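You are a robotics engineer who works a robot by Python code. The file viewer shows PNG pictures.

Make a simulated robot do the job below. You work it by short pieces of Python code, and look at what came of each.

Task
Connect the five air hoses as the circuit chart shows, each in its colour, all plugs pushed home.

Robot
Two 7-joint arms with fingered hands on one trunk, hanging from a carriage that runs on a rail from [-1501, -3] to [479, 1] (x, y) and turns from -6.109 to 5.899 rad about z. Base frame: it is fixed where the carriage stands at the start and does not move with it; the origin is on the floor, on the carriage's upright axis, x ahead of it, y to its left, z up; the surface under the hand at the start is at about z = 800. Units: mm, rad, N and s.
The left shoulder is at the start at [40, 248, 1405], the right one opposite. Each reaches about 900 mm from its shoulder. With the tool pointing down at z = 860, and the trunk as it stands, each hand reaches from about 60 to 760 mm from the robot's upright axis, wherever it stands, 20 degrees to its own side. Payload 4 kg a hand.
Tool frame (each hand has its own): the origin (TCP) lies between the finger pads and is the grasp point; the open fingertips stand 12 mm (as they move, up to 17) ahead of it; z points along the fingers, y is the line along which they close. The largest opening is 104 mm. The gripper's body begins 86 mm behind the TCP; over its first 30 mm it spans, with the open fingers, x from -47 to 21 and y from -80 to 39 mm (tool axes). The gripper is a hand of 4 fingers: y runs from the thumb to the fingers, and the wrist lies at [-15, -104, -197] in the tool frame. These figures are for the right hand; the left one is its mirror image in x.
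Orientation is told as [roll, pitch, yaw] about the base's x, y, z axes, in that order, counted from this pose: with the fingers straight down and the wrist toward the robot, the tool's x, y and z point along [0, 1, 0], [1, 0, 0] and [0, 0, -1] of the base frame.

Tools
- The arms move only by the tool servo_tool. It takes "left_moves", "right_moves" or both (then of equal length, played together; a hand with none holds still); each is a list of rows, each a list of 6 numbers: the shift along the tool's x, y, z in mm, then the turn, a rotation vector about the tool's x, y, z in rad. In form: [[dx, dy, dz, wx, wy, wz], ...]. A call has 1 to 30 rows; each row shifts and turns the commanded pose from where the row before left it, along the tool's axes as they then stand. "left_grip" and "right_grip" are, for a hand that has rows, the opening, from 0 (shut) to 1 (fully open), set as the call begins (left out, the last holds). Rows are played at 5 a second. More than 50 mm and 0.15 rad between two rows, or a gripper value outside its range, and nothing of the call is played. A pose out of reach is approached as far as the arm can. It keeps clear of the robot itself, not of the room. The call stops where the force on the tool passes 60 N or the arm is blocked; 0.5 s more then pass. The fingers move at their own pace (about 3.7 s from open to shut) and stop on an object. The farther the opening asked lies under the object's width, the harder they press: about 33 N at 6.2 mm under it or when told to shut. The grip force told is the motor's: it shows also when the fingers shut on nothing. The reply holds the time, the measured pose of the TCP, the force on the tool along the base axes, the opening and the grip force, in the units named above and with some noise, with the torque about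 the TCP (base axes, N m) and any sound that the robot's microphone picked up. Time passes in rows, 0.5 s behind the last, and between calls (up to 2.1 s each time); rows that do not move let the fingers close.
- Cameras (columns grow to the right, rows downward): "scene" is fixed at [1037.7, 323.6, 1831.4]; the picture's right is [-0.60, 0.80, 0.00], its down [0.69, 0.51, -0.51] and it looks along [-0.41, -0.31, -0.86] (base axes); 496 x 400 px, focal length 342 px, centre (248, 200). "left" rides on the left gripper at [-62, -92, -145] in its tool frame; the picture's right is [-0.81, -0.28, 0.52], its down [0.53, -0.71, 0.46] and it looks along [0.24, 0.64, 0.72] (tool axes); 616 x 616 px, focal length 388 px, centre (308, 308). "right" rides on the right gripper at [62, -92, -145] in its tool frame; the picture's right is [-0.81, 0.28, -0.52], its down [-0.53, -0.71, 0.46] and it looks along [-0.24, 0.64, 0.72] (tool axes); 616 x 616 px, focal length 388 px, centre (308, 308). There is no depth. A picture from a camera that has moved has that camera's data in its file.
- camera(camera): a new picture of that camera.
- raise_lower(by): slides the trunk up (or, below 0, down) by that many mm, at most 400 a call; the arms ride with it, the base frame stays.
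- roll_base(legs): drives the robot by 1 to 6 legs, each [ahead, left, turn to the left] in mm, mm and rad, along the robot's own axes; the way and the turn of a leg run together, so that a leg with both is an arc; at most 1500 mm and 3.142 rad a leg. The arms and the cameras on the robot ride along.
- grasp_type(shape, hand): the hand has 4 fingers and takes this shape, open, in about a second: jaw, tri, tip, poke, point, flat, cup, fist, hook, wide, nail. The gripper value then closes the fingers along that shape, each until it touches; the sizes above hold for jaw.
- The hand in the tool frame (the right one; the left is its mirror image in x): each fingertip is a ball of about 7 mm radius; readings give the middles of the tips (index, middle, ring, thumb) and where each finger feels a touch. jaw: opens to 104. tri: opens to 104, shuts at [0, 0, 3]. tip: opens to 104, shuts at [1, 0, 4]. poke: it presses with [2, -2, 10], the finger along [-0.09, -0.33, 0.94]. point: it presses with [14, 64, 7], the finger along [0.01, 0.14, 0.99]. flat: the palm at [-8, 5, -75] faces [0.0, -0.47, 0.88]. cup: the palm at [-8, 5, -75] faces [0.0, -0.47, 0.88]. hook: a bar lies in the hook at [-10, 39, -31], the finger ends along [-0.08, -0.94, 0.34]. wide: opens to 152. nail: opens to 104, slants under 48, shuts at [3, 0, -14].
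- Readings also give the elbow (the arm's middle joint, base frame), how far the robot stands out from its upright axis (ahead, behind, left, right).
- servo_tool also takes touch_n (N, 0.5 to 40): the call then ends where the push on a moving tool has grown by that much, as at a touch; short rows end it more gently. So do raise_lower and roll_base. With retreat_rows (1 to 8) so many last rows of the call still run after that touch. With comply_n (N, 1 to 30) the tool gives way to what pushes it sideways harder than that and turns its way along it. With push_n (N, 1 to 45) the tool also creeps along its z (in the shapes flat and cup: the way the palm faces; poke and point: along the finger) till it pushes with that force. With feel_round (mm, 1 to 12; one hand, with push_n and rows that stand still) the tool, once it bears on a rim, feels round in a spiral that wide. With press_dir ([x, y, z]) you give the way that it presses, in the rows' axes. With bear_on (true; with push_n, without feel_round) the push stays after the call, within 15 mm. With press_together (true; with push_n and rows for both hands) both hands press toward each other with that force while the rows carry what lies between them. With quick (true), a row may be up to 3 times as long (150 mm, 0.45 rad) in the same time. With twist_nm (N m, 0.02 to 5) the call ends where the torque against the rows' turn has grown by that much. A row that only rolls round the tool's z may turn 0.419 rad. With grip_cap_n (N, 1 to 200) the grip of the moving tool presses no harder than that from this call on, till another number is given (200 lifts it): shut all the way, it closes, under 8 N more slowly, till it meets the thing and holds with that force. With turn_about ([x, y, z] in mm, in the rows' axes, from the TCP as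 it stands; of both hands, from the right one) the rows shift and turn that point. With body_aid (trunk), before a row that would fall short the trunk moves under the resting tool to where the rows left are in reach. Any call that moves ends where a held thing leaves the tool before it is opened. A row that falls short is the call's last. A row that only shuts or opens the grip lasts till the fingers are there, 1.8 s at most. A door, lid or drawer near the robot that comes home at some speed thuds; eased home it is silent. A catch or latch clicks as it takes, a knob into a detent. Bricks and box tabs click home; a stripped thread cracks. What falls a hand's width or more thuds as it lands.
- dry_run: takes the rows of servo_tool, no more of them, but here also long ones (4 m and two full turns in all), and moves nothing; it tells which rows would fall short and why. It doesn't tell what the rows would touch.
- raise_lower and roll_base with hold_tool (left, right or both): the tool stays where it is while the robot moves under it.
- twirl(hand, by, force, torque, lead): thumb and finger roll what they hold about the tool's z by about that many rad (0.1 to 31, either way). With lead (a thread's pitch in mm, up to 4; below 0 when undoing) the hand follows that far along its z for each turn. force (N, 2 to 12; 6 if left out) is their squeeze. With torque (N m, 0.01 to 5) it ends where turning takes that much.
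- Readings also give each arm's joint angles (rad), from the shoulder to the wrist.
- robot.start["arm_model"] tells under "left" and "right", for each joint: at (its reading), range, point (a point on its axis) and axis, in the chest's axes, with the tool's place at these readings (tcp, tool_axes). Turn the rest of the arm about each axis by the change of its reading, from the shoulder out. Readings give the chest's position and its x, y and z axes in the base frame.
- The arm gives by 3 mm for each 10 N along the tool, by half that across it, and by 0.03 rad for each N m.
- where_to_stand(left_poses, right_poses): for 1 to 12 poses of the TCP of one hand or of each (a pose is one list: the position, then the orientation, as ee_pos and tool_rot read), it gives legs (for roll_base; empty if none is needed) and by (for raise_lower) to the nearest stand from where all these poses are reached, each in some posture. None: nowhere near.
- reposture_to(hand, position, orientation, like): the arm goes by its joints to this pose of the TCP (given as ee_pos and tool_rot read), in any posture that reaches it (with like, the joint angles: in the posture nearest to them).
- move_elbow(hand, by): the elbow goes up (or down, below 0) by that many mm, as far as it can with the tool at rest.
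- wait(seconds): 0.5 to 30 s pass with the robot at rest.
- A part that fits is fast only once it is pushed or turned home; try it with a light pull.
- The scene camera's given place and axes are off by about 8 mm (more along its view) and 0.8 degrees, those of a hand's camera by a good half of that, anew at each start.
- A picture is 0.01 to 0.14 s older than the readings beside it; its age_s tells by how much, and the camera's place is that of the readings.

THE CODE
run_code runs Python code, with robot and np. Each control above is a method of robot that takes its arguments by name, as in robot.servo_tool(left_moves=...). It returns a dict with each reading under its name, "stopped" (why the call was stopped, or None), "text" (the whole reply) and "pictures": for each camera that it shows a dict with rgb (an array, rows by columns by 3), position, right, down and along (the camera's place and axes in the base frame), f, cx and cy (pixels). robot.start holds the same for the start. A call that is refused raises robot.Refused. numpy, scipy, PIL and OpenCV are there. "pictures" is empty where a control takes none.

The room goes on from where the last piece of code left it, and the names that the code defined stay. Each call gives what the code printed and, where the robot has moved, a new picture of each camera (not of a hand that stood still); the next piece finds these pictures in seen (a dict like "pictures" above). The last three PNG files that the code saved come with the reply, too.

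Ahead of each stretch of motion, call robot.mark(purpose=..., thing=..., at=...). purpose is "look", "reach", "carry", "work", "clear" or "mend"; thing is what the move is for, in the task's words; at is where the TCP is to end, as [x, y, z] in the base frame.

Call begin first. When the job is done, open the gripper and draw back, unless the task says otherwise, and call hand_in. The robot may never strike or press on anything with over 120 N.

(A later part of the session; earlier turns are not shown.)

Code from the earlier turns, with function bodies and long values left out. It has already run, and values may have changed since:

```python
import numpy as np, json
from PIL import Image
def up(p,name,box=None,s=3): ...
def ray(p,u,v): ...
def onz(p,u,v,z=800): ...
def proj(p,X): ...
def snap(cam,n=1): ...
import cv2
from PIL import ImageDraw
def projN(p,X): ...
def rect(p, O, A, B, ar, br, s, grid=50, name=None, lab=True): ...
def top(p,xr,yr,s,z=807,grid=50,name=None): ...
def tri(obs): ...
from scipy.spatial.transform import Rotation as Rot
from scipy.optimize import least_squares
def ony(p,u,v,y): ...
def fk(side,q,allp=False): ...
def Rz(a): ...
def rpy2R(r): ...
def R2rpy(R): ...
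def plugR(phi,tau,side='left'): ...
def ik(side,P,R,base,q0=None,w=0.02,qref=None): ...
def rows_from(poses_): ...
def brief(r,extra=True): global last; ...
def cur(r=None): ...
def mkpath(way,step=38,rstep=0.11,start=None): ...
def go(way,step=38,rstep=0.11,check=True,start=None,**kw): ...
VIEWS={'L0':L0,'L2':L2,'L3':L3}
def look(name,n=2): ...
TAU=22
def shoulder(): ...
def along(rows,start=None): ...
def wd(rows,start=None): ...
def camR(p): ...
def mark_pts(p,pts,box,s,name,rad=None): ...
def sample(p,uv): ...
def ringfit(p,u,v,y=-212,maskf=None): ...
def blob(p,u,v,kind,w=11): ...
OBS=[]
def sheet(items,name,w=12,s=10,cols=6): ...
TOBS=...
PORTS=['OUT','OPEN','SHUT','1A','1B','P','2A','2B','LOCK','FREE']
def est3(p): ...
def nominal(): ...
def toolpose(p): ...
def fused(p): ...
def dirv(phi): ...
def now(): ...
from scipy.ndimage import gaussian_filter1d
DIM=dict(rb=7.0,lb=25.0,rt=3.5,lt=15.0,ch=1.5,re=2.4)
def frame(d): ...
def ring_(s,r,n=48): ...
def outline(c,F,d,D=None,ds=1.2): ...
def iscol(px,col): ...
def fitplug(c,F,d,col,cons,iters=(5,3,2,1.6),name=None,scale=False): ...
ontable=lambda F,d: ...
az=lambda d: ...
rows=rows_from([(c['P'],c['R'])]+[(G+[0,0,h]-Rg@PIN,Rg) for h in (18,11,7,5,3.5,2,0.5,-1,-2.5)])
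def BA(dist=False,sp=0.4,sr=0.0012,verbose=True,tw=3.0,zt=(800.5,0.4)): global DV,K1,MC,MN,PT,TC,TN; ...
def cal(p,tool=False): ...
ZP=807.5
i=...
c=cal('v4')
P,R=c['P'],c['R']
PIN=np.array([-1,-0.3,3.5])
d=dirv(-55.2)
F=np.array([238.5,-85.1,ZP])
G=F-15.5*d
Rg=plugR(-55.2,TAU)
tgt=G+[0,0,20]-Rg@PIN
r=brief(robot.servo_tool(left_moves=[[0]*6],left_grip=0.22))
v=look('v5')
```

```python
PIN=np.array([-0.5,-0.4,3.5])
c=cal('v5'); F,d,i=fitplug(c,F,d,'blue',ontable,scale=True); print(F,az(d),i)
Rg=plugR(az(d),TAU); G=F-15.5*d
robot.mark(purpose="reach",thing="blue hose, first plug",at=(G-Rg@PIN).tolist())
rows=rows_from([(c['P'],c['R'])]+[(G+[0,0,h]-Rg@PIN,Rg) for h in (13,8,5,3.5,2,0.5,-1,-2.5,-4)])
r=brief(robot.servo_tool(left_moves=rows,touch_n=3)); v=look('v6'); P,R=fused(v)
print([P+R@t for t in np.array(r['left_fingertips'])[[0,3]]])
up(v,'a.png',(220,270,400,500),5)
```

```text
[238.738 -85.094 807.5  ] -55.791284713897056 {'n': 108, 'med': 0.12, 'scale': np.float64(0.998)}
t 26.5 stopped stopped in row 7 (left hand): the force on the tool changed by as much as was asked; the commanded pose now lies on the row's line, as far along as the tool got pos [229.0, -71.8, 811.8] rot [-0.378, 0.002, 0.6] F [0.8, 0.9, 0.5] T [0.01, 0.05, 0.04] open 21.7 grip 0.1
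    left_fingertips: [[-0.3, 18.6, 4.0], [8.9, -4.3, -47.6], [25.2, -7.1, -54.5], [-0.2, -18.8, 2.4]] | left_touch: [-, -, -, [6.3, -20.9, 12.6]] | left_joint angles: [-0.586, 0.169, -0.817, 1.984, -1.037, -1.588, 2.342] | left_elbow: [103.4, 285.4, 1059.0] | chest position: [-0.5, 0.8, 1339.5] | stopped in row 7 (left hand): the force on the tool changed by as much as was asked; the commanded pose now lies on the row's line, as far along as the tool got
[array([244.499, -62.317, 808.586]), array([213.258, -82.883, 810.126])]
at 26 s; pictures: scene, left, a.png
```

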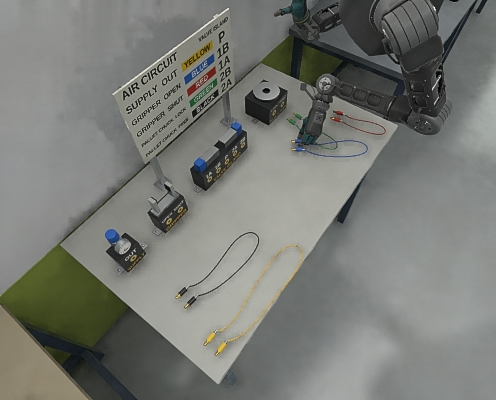

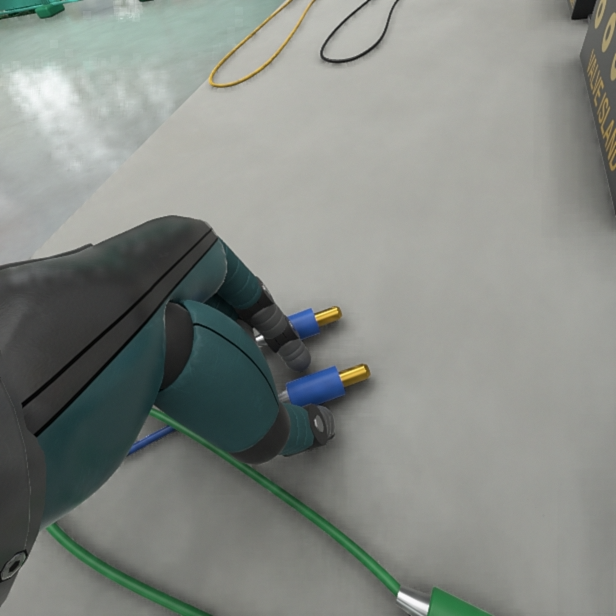

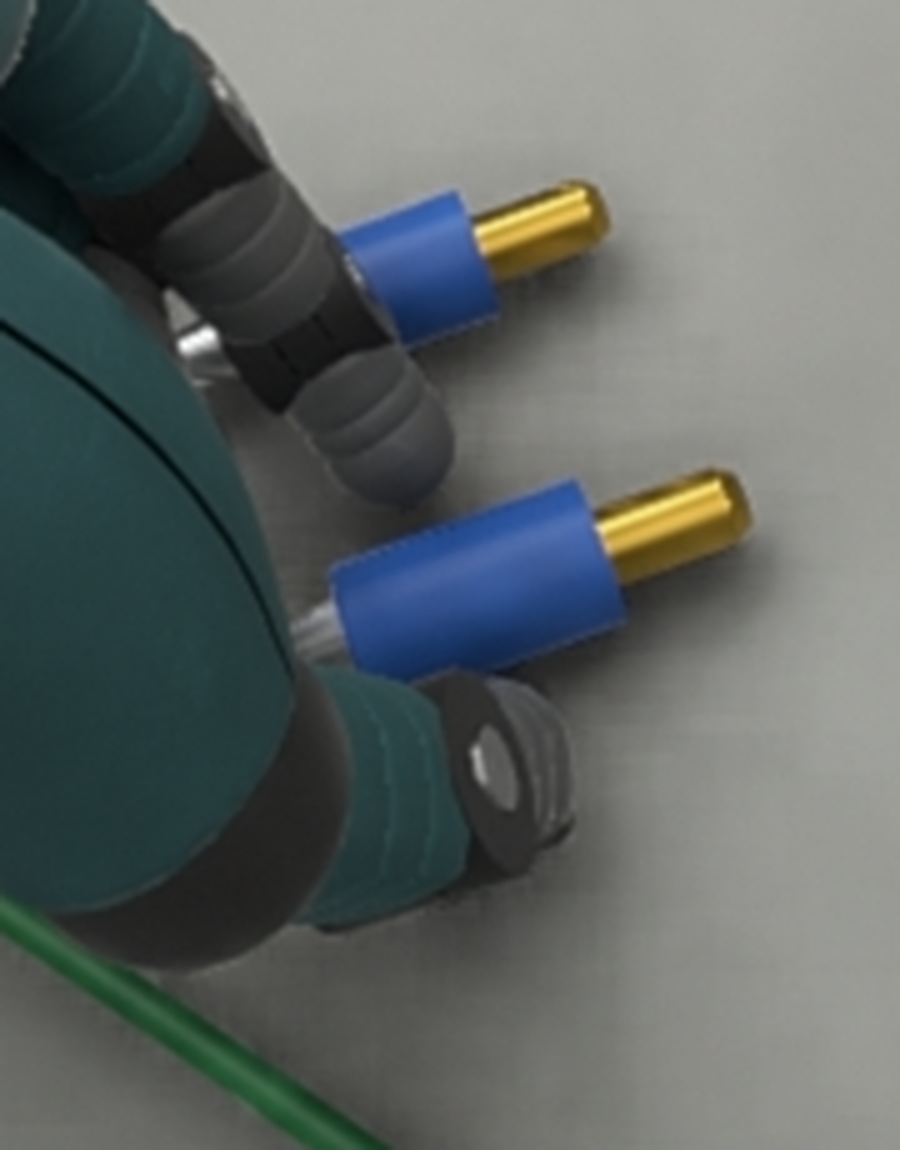

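```python
c=cal('v6'); F,d,i=fitplug(c,F,d,'blue',ontable,scale=True); Ft=c['R'].T@(F-c['P']); dt=c['R'].T@d; print(F,az(d),i,Ft,dt,Ft-15.5*dt)
robot.mark(purpose="reach",thing="blue hose, first plug",at=c['P'].tolist())
dn=(c['R'].T@[0,0,-1.]).tolist()
r=brief(robot.servo_tool(left_moves=[[0]*6]*3,left_grip=0,grip_cap_n=15,push_n=2,press_dir=dn)); v=look('v7')
c=cal('v7'); F,d,i=fitplug(c,F,d,'blue',ontable,scale=True,name='a.png'); Ft=c['R'].T@(F-c['P']); dt=c['R'].T@d; print(F,az(d),i,Ft,dt,Ft-15.5*dt)
```

```text
[237.947 -85.175 807.5  ] -55.102072371149056 {'n': 110, 'med': 0.24, 'scale': np.float64(1.005)} [-13.967   0.282  10.649] [-0.929  0.009  0.369] [0.436 0.148 4.925]
t 28.4 stopped None pos [228.9, -72.0, 811.3] rot [-0.378, 0.002, 0.6] F [0.2, -0.1, 1.6] T [-0.01, -0.02, -0.02] open 11.4 grip 6.9
    left_mean force: [-0.03, 0.13, 1.7] | left_fingertips: [[-0.9, 11.4, 3.7], [8.2, -3.3, -58.1], [24.2, -6.2, -64.6], [-0.3, -11.6, 3.5]] | left_touch: [[-1.3, 8.1, 4.3], -, -, [0.4, -7.0, 5.4]] | left_joint angles: [-0.586, 0.169, -0.817, 1.983, -1.038, -1.588, 2.342] | left_elbow: [103.4, 285.4, 1059.0] | chest position: [-0.5, 0.8, 1339.6]
[238.906 -84.892 807.5  ] -57.496883410449044 {'n': 96, 'med': 0.14, 'scale': np.float64(0.999)} [-14.369   1.283  10.432] [-0.929 -0.033  0.369] [0.026 1.794 4.707]
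at 28 s; pictures: scene, left, a.png
```

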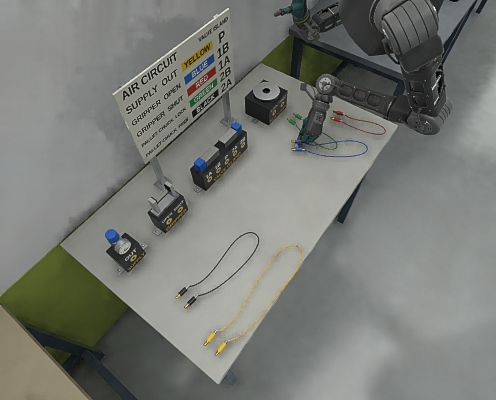

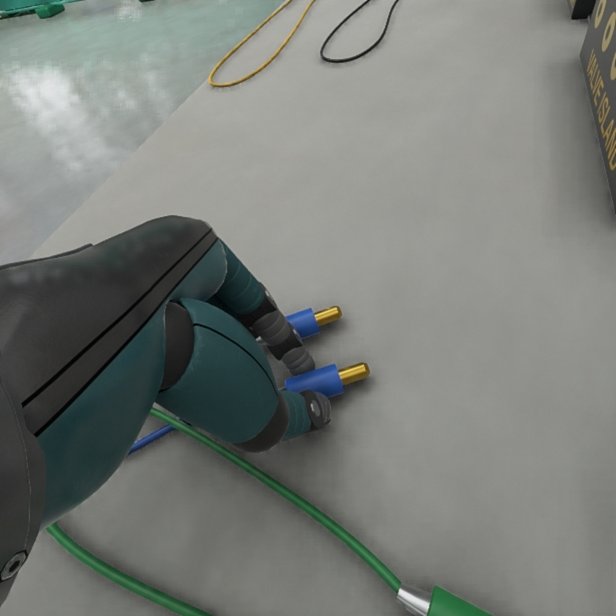

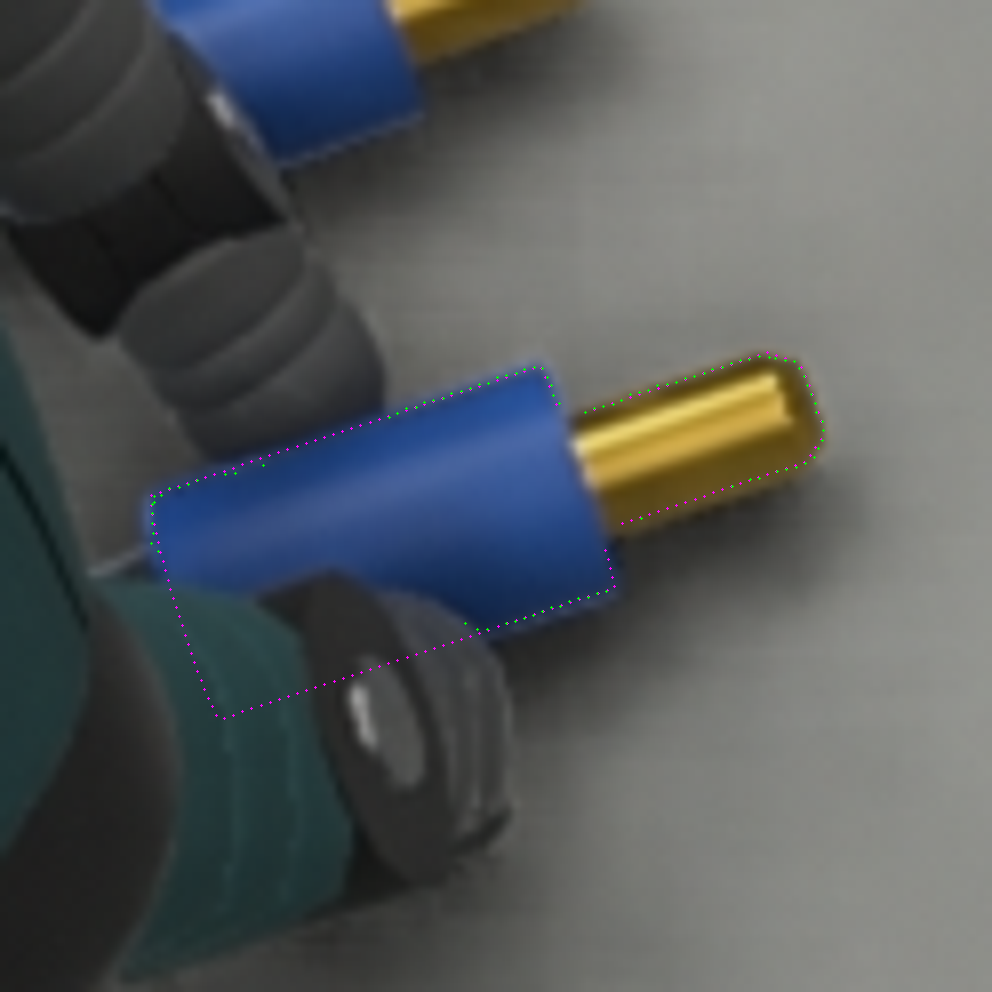

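```python
c=cal('v7'); upv=c['R'].T@[0,0,1.]
robot.mark(purpose="carry",thing="blue hose, first plug, to valve island 1B",at=[540,-170,847])
r=brief(robot.servo_tool(left_moves=[list(upv*h)+[0,0,0] for h in (0,4,8,10,12)],left_grip=0,grip_cap_n=30)); v=look('v8')
Y0=1.3
inhand=lambda F,d: np.array([((F-15*d)[1]-Y0)/0.5,(d[1]+0.02)/0.02])
c=cal('v8',True); Ft,dt,i=fitplug(c,Ft,dt,'blue',inhand,scale=True,name='a.png'); print(Ft,dt,i,Ft-15.5*dt,np.degrees(np.arcsin(dt[2])))
```

```text
t 29.8 stopped None pos [226.3, -69.7, 845.6] rot [-0.378, 0.002, 0.6] F [0.0, 0.6, -0.2] T [-0.01, 0.01, 0.0] open 11.5 grip 13.3
    left_fingertips: [[-1.3, 12.3, 2.8], [8.7, -1.9, -59.1], [24.6, -4.0, -65.2], [-0.2, -11.1, 2.8]] | left_touch: [[-0.3, 8.6, 4.6], -, -, [0.2, -7.3, 3.6]] | left_joint angles: [-0.613, 0.169, -0.834, 2.084, -1.065, -1.639, 2.276] | left_elbow: [100.7, 290.4, 1062.8] | chest position: [-0.5, 0.8, 1339.6]
[-14.106   1.312  10.32 ] [-0.929  0.001  0.37 ] {'n': 94, 'med': 0.28, 'scale': np.float64(1.004)} [0.292 1.298 4.579] 21.736814811937265
at 30 s; pictures: scene, left, a.png
```

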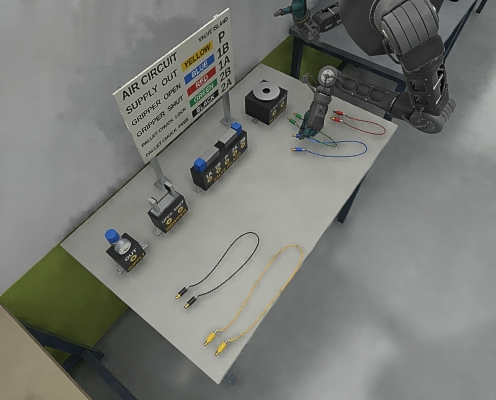

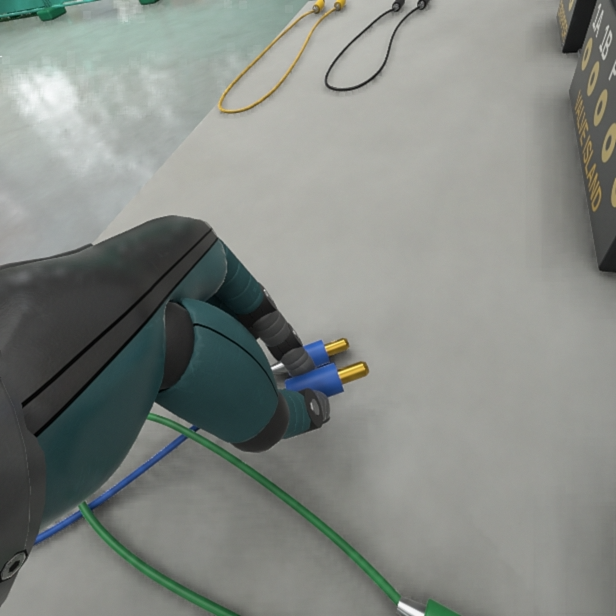

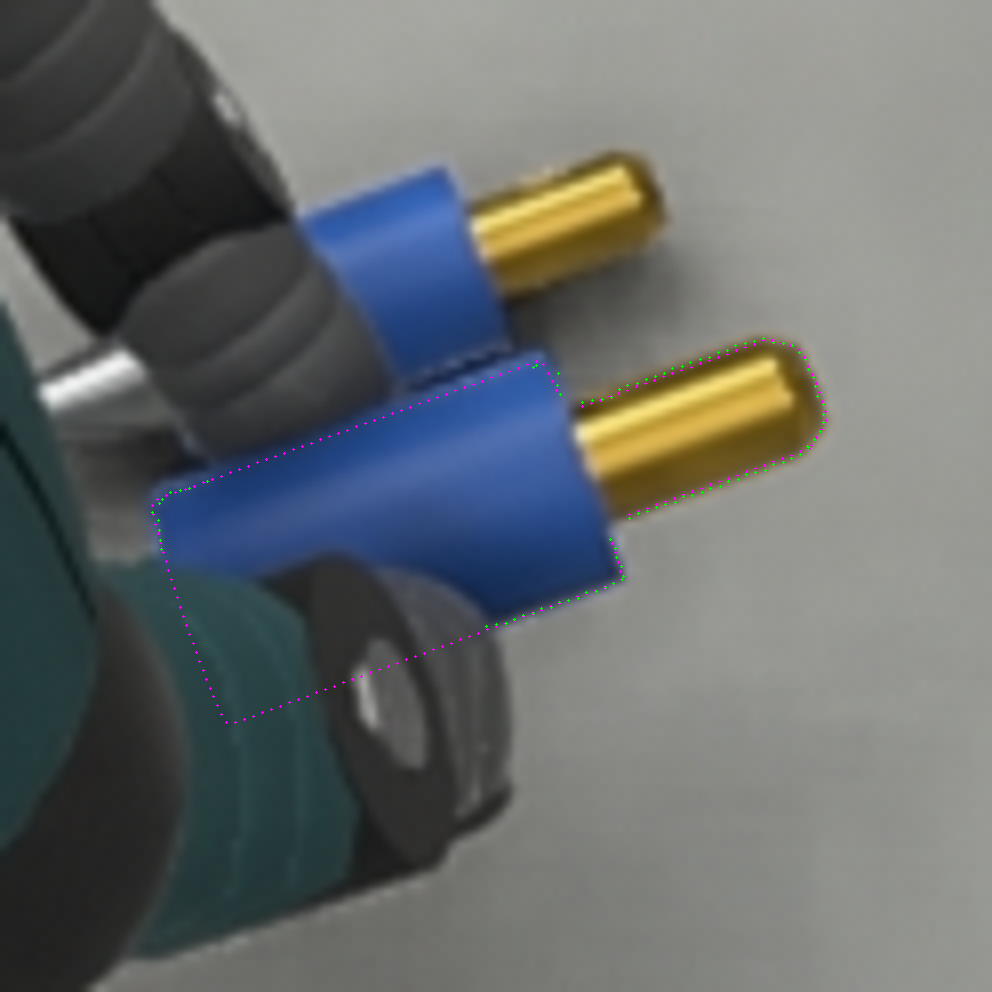

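```python
def alignR(dt,R=None):
    R=plugR(-90,TAU) if R is None else R
    a=R@dt; b=np.array([0,-1.,0]); w=np.cross(a,b); return Rot.from_rotvec(w/max(np.linalg.norm(w),1e-9)*np.arccos(np.clip(a@b,-1,1))).as_matrix()@R
def before(port,gap,Ft,dt,R=None,dz=0,dx=0):
    R=alignR(dt) if R is None else R
    return np.array(port)+[dx,15+gap,dz]-R@Ft,R
robot.mark(purpose="carry",thing="blue hose, first plug, to valve island 1B",at=before(PT['1B'],0,Ft,dt)[0].tolist())
r=go([([370,-100,860],plugR(-85,TAU))],step=28,start=now(),left_grip=0,grip_cap_n=200); v=look('v9'); up(v,'b.png',None,2)
r=go([before(PT['1B'],50,Ft,dt,dz=2)],step=28,start=now()); v=look('v10')
c=cal('v10',True); Ft,dt,i=fitplug(c,Ft,dt,'blue',inhand,scale=True,name='a.png'); print(Ft,dt,i,Ft-15.5*dt,np.degrees(np.arcsin(dt[2])))
```

```text
t 31.4 stopped None pos [372.1, -101.8, 860.8] rot [-0.386, -0.002, 0.079] F [-0.3, 0.2, -0.5] T [-0.02, 0.03, 0.01] open 10.2 grip 16.2
    left_fingertips: [[-2.5, 11.4, 4.2], [8.7, -1.9, -59.1], [24.6, -4.0, -65.2], [-1.3, -11.1, 2.0]] | left_touch: [[-1.2, 7.5, 5.4], -, -, [0.2, -6.0, 4.7]] | left_joint angles: [-0.419, 0.55, -0.588, 2.229, -0.522, -1.286, 1.841] | left_elbow: [241.3, 327.5, 1068.8] | chest position: [-0.5, 0.9, 1339.5]
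t 33.3 stopped None pos [538.4, -134.3, 849.9] rot [-0.38, 0.002, 0.004] F [-0.3, -0.6, -0.2] T [-0.01, -0.03, 0.01] open 9.8 grip 21.4
    left_fingertips: [[-2.5, 10.8, 4.5], [8.7, -1.9, -59.1], [24.6, -4.0, -65.2], [-2.4, -10.6, 3.5]] | left_touch: [[-0.9, 8.1, 4.9], -, -, [-1.6, -7.2, 4.2]] | left_joint angles: [-0.098, 0.651, -0.44, 1.923, -0.084, -1.079, 1.623] | left_elbow: [329.3, 285.8, 1071.7] | chest position: [-0.7, 0.9, 1339.6]
[-16.181   0.097   6.923] [-0.987 -0.08   0.141] {'n': 111, 'med': 0.24, 'scale': np.float64(1.008)} [-0.886  1.338  4.735] 8.115397664284348
at 33 s; pictures: scene, left, b.png, a.png
```

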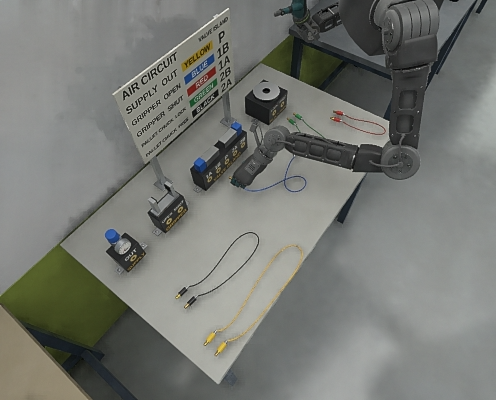

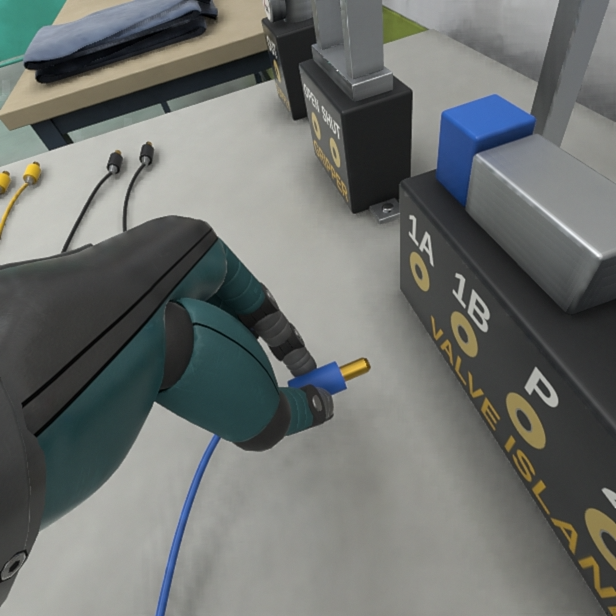

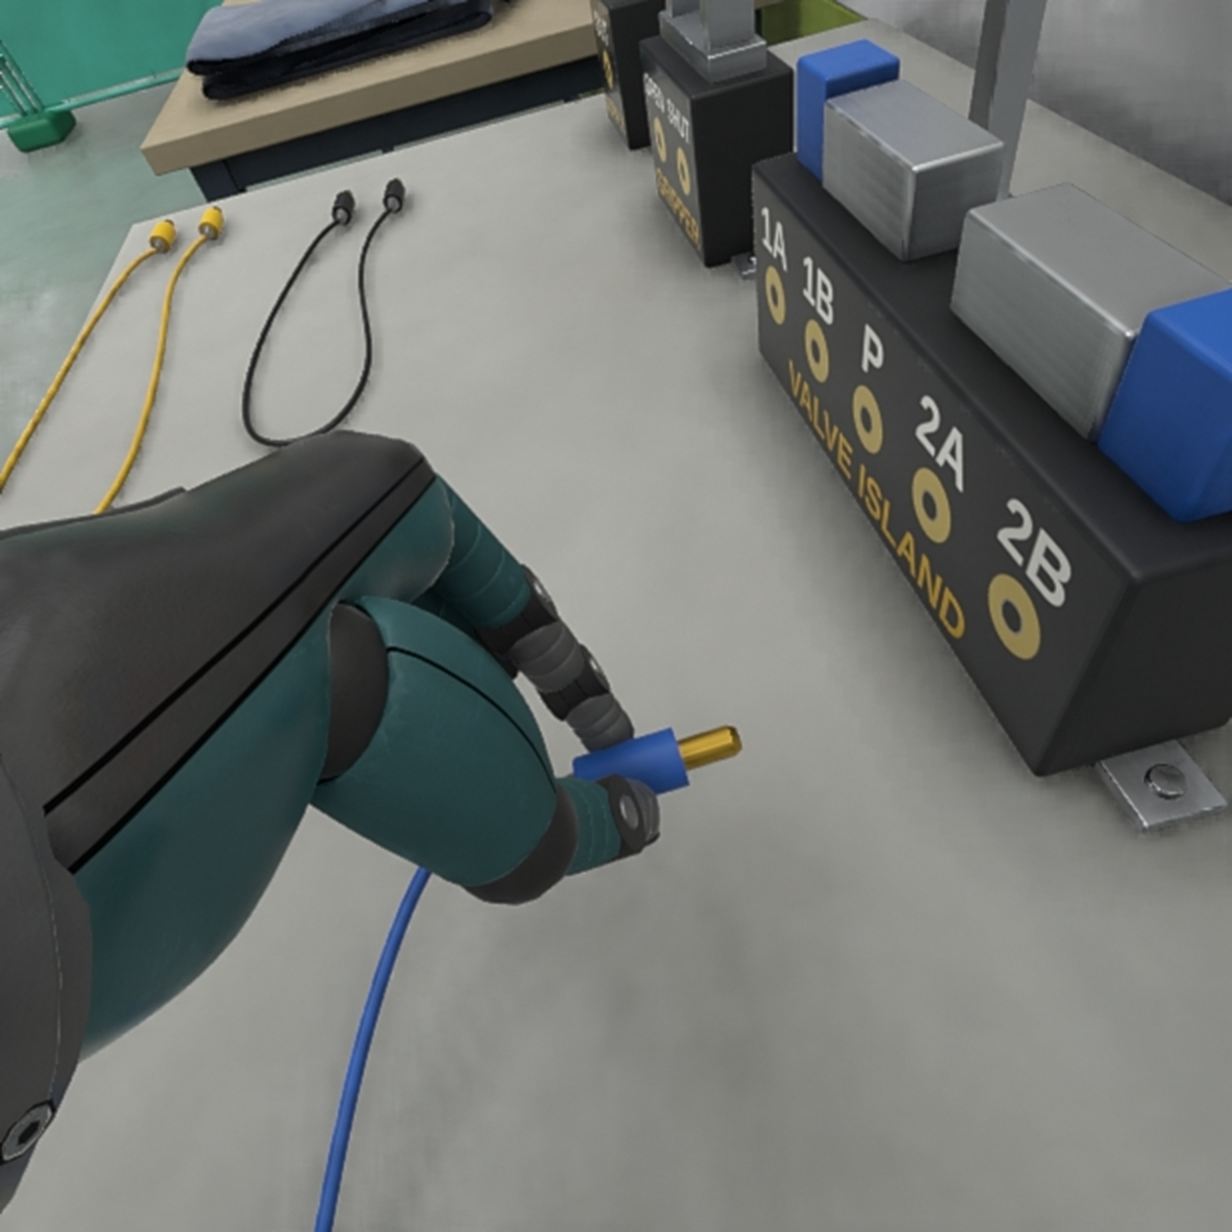

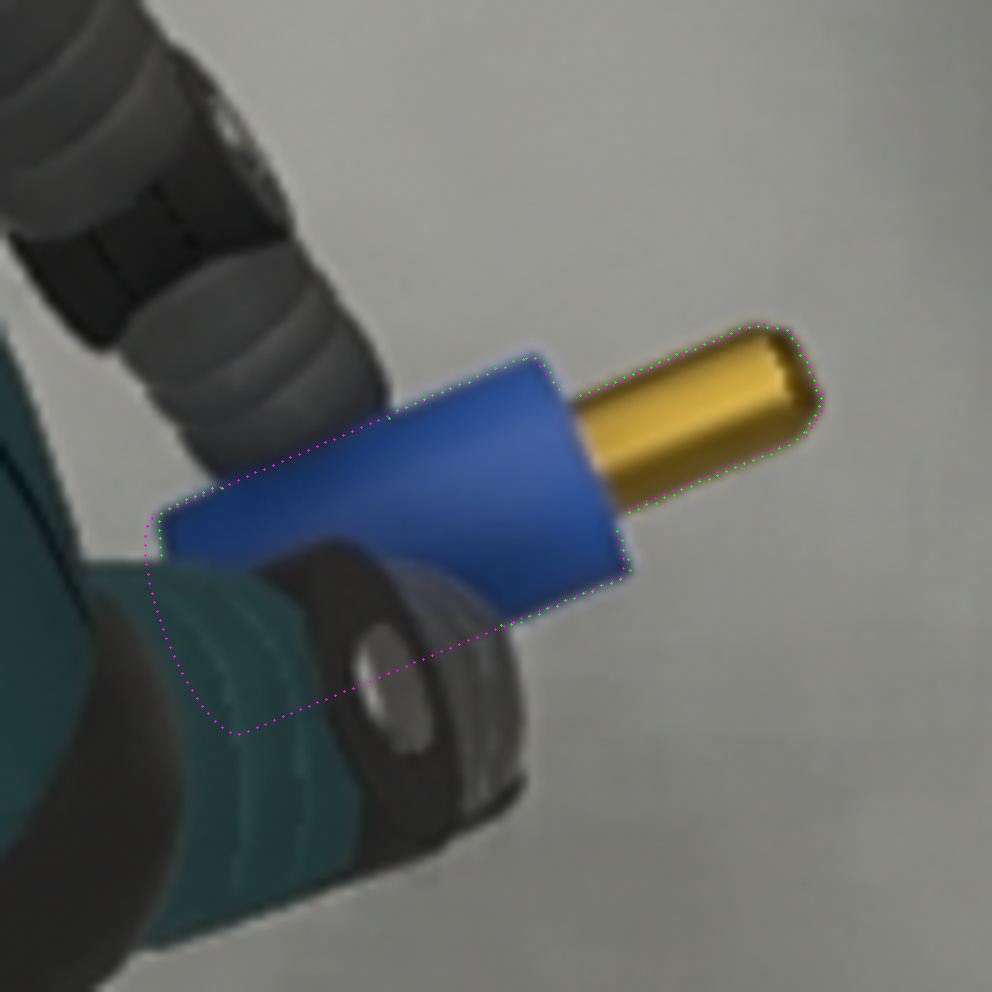

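```python
v=look('v10',6)
def strip(keys,name,box=(280,340,385,425),s=7,gam=0.7):
    I=Image.new('RGB',((box[2]-box[0])*s*2,(box[3]-box[1])*s*((len(keys)+1)//2)))
    for j,k in enumerate(keys):
        Y=VIEWS[k]['rgb']@[0.299,0.587,0.114]; Y=np.clip(Y/190,0,1)**gam*255
        I.paste(Image.fromarray(Y.astype(np.uint8)).crop(box).resize(((box[2]-box[0])*s,(box[3]-box[1])*s),Image.BICUBIC),((j%2)*(box[2]-box[0])*s,(j//2)*(box[3]-box[1])*s))
    I.save(name)
strip(['v7','v8','v9','v10'],'a.png')
S3=snap('scene',8); up(S3,'b.png',(195,140,325,210),11)
def addrings(k,names,sig=0.25):
    c=cal(k)
    for n in names:
        u,v=proj(c,PT[n]); uv,ro,ri,e=ringfit(c,u,v,y=PT[n][1]); print(k,n,uv,uv-[u,v],round(ro,2),round(ri,2),round(e,1))
        OBS[:]=[o for o in OBS if (o[0],o[1])!=(k,n)]; OBS.append((k,n,uv,sig))
PT['2B']=PT['2A']-[48,0,0]
addrings('v5',['1A','1B','P']); addrings('v8',['1A','1B','P','2A']); addrings('v9',['OUT','OPEN','SHUT','1A','1B','P','2A','2B']); addrings('v10',['OPEN','SHUT','1A','1B','P','2A'])
s=BA(True,zt=(800,0.4)); s=BA(zt=(800,0.4))
```

```text
v5 1A [597.846  40.719] [-0.726  0.718] 12.19 4.42 7.4
v5 1B [604.748  64.565] [-0.725  0.689] 12.21 4.54 7.3
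v5 P [660.205  19.204] [ 46.47  -73.228] 43.86 5.09 24.6
v8 1A [586.765  54.435] [-1.335  1.71 ] 12.19 4.34 7.8
v8 1B [592.936  78.817] [-1.337  1.671] 12.27 4.55 7.3
v8 P [600.255 107.913] [-1.35   1.782] 12.24 4.57 7.2
v8 2A [608.956 143.133] [-1.456  1.991] 12.08 4.54 7.7
v9 OUT [304.055  34.839] [0.028 0.557] 11.3 3.51 12.5
v9 OPEN [329.978  69.89 ] [0.288 0.653] 12.16 3.44 9.1
v9 SHUT [341.66   85.814] [0.352 0.705] 12.07 4.0 9.1
v9 1A [387.48  147.743] [0.511 0.369] 12.13 4.42 6.7
v9 1B [408.17  175.657] [0.662 0.284] 12.17 4.5 6.8
v9 P [433.48  209.851] [0.785 0.149] 12.17 4.57 6.5
v9 2A [465.246 252.751] [ 0.912 -0.136] 12.15 4.59 6.8
v9 2B [506.316 308.25 ] [ 1.07  -0.448] 12.09 4.58 5.8
v10 OPEN [315.977 126.042] [0.75  0.636] 11.97 4.1 8.2
v10 SHUT [334.834 152.672] [0.732 0.689] 12.17 4.24 8.1
v10 1A [419.158 271.646] [0.613 0.927] 12.11 4.62 6.8
v10 1B [463.478 334.132] [0.557 1.036] 12.12 4.6 6.4
v10 P [524.47  420.076] [0.36  0.983] 12.12 4.64 6.5
v10 2A [614.256 546.62 ] [0.174 0.933] 12.2 5.12 6.3
mount [ 10.422  48.551  44.495 131.152  -5.243 -59.96    1.734 -30.529] sd [0.572 0.717 0.859 2.158 1.678 1.333 0.114 0.358] chi2 48242.8 dof 114 dv rms [ 4.629  3.332  7.888  6.237 19.966 13.032]
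1A [ 569.2 -225.7  831.5]; 1B [ 524.3 -225.3  830.5]; 2A [ 436.8 -224.   834.8]; 2B [ 392.8 -223.9  835.1]; OPEN [ 760.3 -223.7  835. ]; OUT [ 907.  -223.6  835.2]; P [ 478.2 -221.1  843.2]; SHUT [ 709.  -223.8  835.2]; b1 [ 232.9 -100.2  809.8]; b2 [260.3 -79.8 806.3]; gc [ 668.6 -228.8  801.1]; nt [1224.2  257.8  766.4]; sc [ 858.1 -227.3  800.5]; tc [978.6 204.1 799.8]; vc [ 580.9 -228.8  801.2]; y1 [910.2 152.1 810.1]; y2 [908.  108.6 812.1]
tips res [-15.228 -18.298 -14.334   3.963 -13.598  12.232 -12.528 -27.065 -12.521 -28.29 ]
mount [ -3.334   0.959   3.452  -3.153 -23.55   13.551   0.     -0.   ] sd [0.562 0.595 0.703 1.276 1.447 0.736 0.001 0.001] chi2 52293.8 dof 114 dv rms [ 2.194  4.64   7.981  4.905 16.385 10.835]
1A [ 586.  -222.8  846.6]; 1B [ 539.1 -222.9  845.6]; 2A [ 443.5 -222.6  850.7]; 2B [ 397.8 -222.6  850.6]; OPEN [ 784.7 -222.   850.3]; OUT [ 942.9 -222.2  849.9]; P [ 486.9 -220.9  859.1]; SHUT [ 731.5 -222.1  850.3]; b1 [247.4 -98.  808. ]; b2 [280.2 -75.7 806.4]; gc [ 712.3 -228.   801.9]; nt [1276.8  226.2  767.3]; sc [ 910.4 -227.1  802.9]; tc [1044.   186.4  799.1]; vc [ 617.3 -228.1  802.3]; y1 [982.6 142.5 805.2]; y2 [980.6 102.1 806.6]
tips res [-15.468   4.91  -16.401   8.714 -20.526   4.814 -13.897   1.992 -14.321   1.439]
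at 33 s; pictures: a.png, b.png
```

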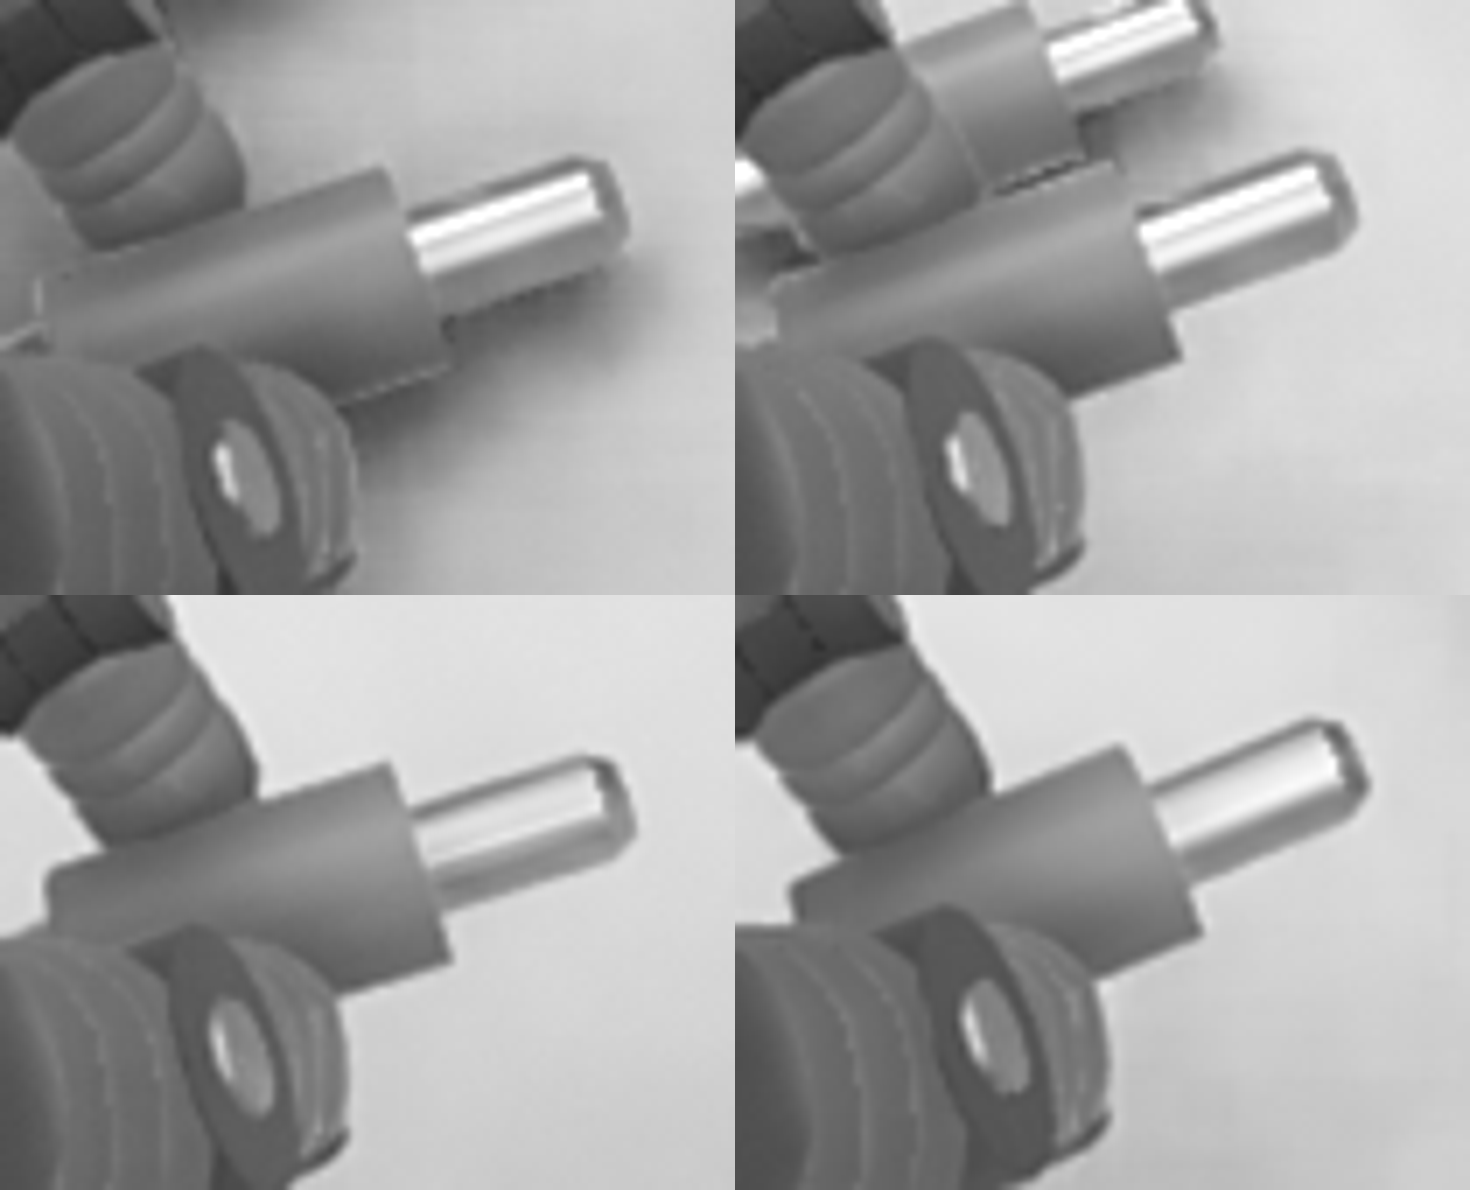

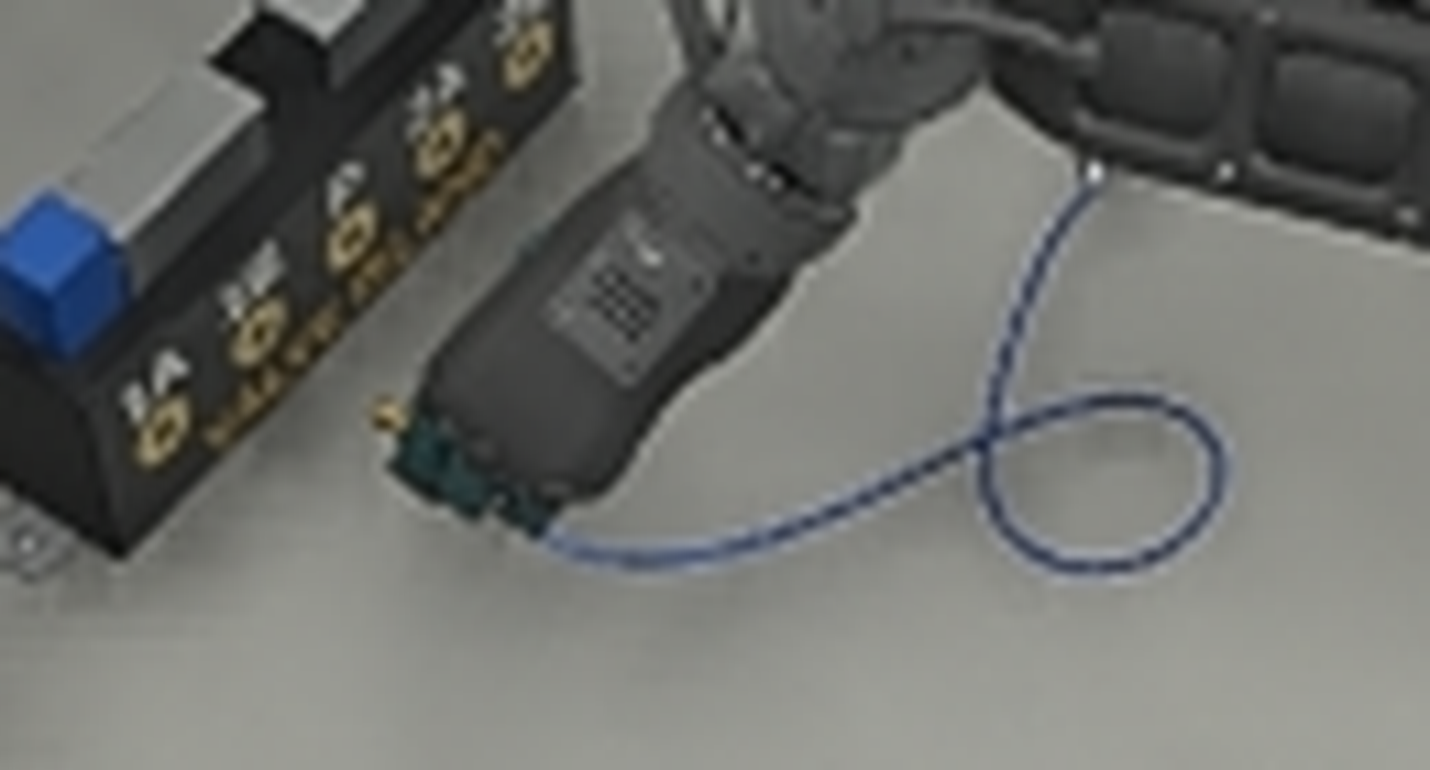

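```python
OBS[:]=[o for o in OBS if (o[0],o[1]) not in [('v5','P'),('v10','2A'),('v9','OUT')]]
s=BA(True,zt=(800,0.4),verbose=False); s=BA(zt=(800,0.4))
def bound_pts(c,F,d,D):
    M=frame(d); v=M.T@(c['position']-F); a0=np.arctan2(v[2],v[1]); out=[]
    front=v[0]>0; r=D['rt'] if front else D['rb']
    n=proj(c,F+d)-proj(c,F); n/=np.linalg.norm(n)
    for w in np.arange(-2.5,2.51,0.5):
        a=a0+np.arcsin(w/r); L=np.array([0,r*np.cos(a),r*np.sin(a)]); out.append((2,L,proj(c,F+M@L),n))
    return out
def edges(c,F,d,col,W,D=None):
    D=D or DIM
    ol=outline(c,F,d,D,1.0)+bound_pts(c,F,d,D); ts=np.arange(-W-1,W+1.01,0.1); use=[]
    pts=np.array([o[2] for o in ol]); nn=np.array([o[3] for o in ol])
    from scipy.ndimage import map_coordinates
    q=pts[:,None]+ts[None,:,None]*nn[:,None]; Y=c['rgb']@[0.299,0.587,0.114]
    prof=map_coordinates(Y,[q[...,1]-0.5,q[...,0]-0.5],order=3); g=np.abs(gaussian_filter1d(prof,3,axis=1,order=1)/0.1)
    ins=sample(c,q-2*nn[:,None]); outs=sample(c,q+3*nn[:,None])
    for i,o in enumerate(ol):
        cc='brass' if o[0]==1 else col
        ok=iscol(outs[i],'brass') if o[0]==2 else iscol(ins[i],cc)&(~iscol(outs[i],cc))
        gi=np.where(ok&(np.abs(ts)<=W),g[i],0); k=np.argmax(gi)
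        if gi[k]>13 and g[i,k]>=g[i,k-1] and g[i,k]>=g[i,k+1]:
            dk=0.5*(g[i,k-1]-g[i,k+1])/(g[i,k-1]-2*g[i,k]+g[i,k+1]-1e-9)
            use.append((o[1],o[2]+(ts[k]+0.1*dk)*o[3],o[3],o[0]))
    return use
def fit2(c,F,d,col,cons,iters=(2,1.3,1,1),name=None,scale=False):
    F=np.array(F,float); d=np.array(d,float)/np.linalg.norm(d)
    for W in iters:
        use=edges(c,F,d,col,W)
        Lq=np.array([u[0] for u in use]); E_=np.array([u[1] for u in use]); N=np.array([u[2] for u in use]); sil=np.array([u[3]<2 for u in use]); M=frame(d)
        st=lambda x:(F+x[:3],cv2.Rodrigues(M[:,1]*x[3]+M[:,2]*x[4])[0]@M)
        def f(x):
            F2,M2=st(x); uv,_=projN(c,F2+(Lq*(1+x[5]))@M2.T); return ((uv-E_)*N).sum(1)+x[6]*sil
        def ff(x):
            r=f(x)/0.25; r=np.sign(r)*np.sqrt(np.log1p(r**2)); F2,M2=st(x); return np.r_[r,x[5]/(0.1 if scale else 1e-4),x[6]/0.15,cons(F2,M2[:,0])]
        s=least_squares(ff,np.zeros(7),x_scale=[1,1,1,.05,.05,.05,1]); res=f(s.x); F,M2=st(s.x); d=M2[:,0]
    if name:
        ctr=proj(c,F-5*d).astype(int); w=56; z=8; box=(ctr[0]-w,ctr[1]-w+12,ctr[0]+w,ctr[1]+w-12)
        im=Image.fromarray(c['rgb'].astype(np.uint8)).crop(box).resize((2*w*z,(2*w-24)*z),Image.BICUBIC); D=ImageDraw.Draw(im)
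        for o in outline(c,F,d,{k:v*(1+s.x[5]) for k,v in DIM.items()}): u,v=(o[2]-box[:2])*z; D.ellipse([u-1,v-1,u+1,v+1],fill=(255,0,255))
        for e in E_: u,v=(e-box[:2])*z; D.ellipse([u-1,v-1,u+1,v+1],fill=(0,255,0))
        im.save(name)
    global LASTFIT; LASTFIT=(Lq,N,res,np.array([u[3] for u in use]))
    vv=F-c['position']; vv/=np.linalg.norm(vv)
    return F,d,dict(n=len(use),med=round(float(np.median(np.abs(res))),2),scale=round(float(1+s.x[5]),3),bias=round(float(s.x[6]),2),dv=round(float(d@vv),3))
def parts():
    Lq,N,res,t=LASTFIT; s=Lq[:,0]
    g=dict(rear=(t==0)&(s<-DIM['lb']+.01),side=(t==0)&(s>-DIM['lb']+1)&(s<-1),front=(t==0)&(s>-.01),bnd=t==2,tside=(t==1)&(s<DIM['lt']-DIM['ch']-.5),cham=(t==1)&(s>DIM['lt']-DIM['ch']+.2)&(s<DIM['lt']-.2),end=(t==1)&(s>DIM['lt']-.01))
    return {k:(int(m.sum()),round(float(np.median(res[m])),2)) for k,m in g.items() if m.any()}
ZP=807
F,d,i=fit2(cal('v2'),PT['b1']-5*dirv(-55.3),dirv(-55.3),'blue',ontable); print(F,az(d),i,parts())
weak=lambda F,d: np.array([((F-15*d)[1]-Y0)/2,(d[1])/0.2])
for k in ('v7','v8','v9','v10'):
    c=cal(k,True); F,d,_=fitplug(c,[-14.1,1.3,10.3],[-0.93,0,0.36],'blue',lambda F,d: np.array([((F-15*d)[1]-Y0)/0.1,d[1]/0.002]))
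    F,d,i=fit2(c,F,d,'blue',weak,name='a.png'); print(k,F,d,F-15.5*d,round(np.degrees(np.arcsin(d[2])),1),i,parts())
```

```text
mount [-3.315 -0.477 -3.583  1.224  4.304  8.2    0.025 -0.668] sd [0.644 1.096 1.005 2.289 1.892 1.395 0.214 0.516] chi2 41.8 dof 108 dv rms [0.227 0.25  0.317 0.536 0.693 0.523]
mount [-3.508 -1.686 -4.477 -1.033  3.768  9.756 -0.    -0.   ] sd [0.577 0.618 0.754 1.431 1.472 0.752 0.001 0.001] chi2 43.6 dof 108 dv rms [0.244 0.251 0.314 0.483 0.681 0.58 ]
1A [ 587.4 -217.4  843.1]; 1B [ 539.3 -217.4  843.1]; 2A [ 443.3 -217.5  843. ]; 2B [ 395.4 -217.5  843.1]; OPEN [ 793.9 -217.5  843.1]; OUT [ 951.2 -217.5  843. ]; P [ 491.3 -217.5  843. ]; SHUT [ 739.7 -217.5  843. ]; b1 [241.6 -88.9 806.8]; b2 [274.5 -66.2 806.9]; gc [ 709.3 -218.3  799.8]; nt [1290.5  241.3  771.7]; sc [ 912.2 -218.   799.8]; tc [1058.7  201.6  799.8]; vc [ 615.1 -218.5  799.6]; y1 [988.  154.6 809.7]; y2 [986.1 113.8 809.9]
tips res [ 1.031  3.667  1.75   3.304 -2.743 -7.23   0.251  1.631  0.799  0.832]
[238.744 -84.812 807.   ] -55.279697815646244 {'n': 121, 'med': 0.11, 'scale': 1.0, 'bias': 0.28, 'dv': 0.036} {'rear': (3, -0.11), 'side': (56, 0.01), 'front': (7, 0.01), 'bnd': (9, -0.24), 'tside': (16, -0.17), 'cham': (6, -0.16), 'end': (12, 0.11)}
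v7 [-14.667  -0.855   7.734] [-0.899 -0.004  0.439] [-0.739 -0.788  0.934] 26.0 {'n': 95, 'med': 0.1, 'scale': 1.0, 'bias': 0.47, 'dv': 0.12} {'rear': (5, 0.21), 'side': (41, -0.07), 'front': (6, 0.03), 'bnd': (7, 0.01), 'tside': (20, -0.02), 'cham': (2, 0.31), 'end': (10, -0.01)}
v8 [-13.747   1.412  10.731] [-0.917 -0.     0.4  ] [0.459 1.417 4.532] 23.6 {'n': 103, 'med': 0.1, 'scale': 1.0, 'bias': 0.53, 'dv': 0.085} {'rear': (6, 0.3), 'side': (25, -0.05), 'front': (7, 0.05), 'bnd': (8, -0.0), 'tside': (34, -0.08), 'cham': (4, 0.13), 'end': (10, -0.04)}
v9 [-14.059   1.092  11.451] [-0.924 -0.047  0.38 ] [0.257 1.825 5.554] 22.4 {'n': 139, 'med': 0.11, 'scale': 1.0, 'bias': 0.62, 'dv': 0.046} {'rear': (8, 0.07), 'side': (39, -0.01), 'front': (13, 0.13), 'bnd': (6, -0.21), 'tside': (46, -0.11), 'cham': (5, -0.05), 'end': (10, 0.03)}
v10 [-14.801   2.887  12.312] [-0.97  -0.024  0.243] [0.231 3.262 8.549] 14.1 {'n': 126, 'med': 0.07, 'scale': 1.0, 'bias': 0.66, 'dv': -0.064} {'rear': (6, 0.1), 'side': (38, -0.06), 'front': (10, -0.08), 'tside': (47, -0.04), 'cham': (6, 0.41), 'end': (11, 0.02)}
at 33 s; pictures: a.png
```

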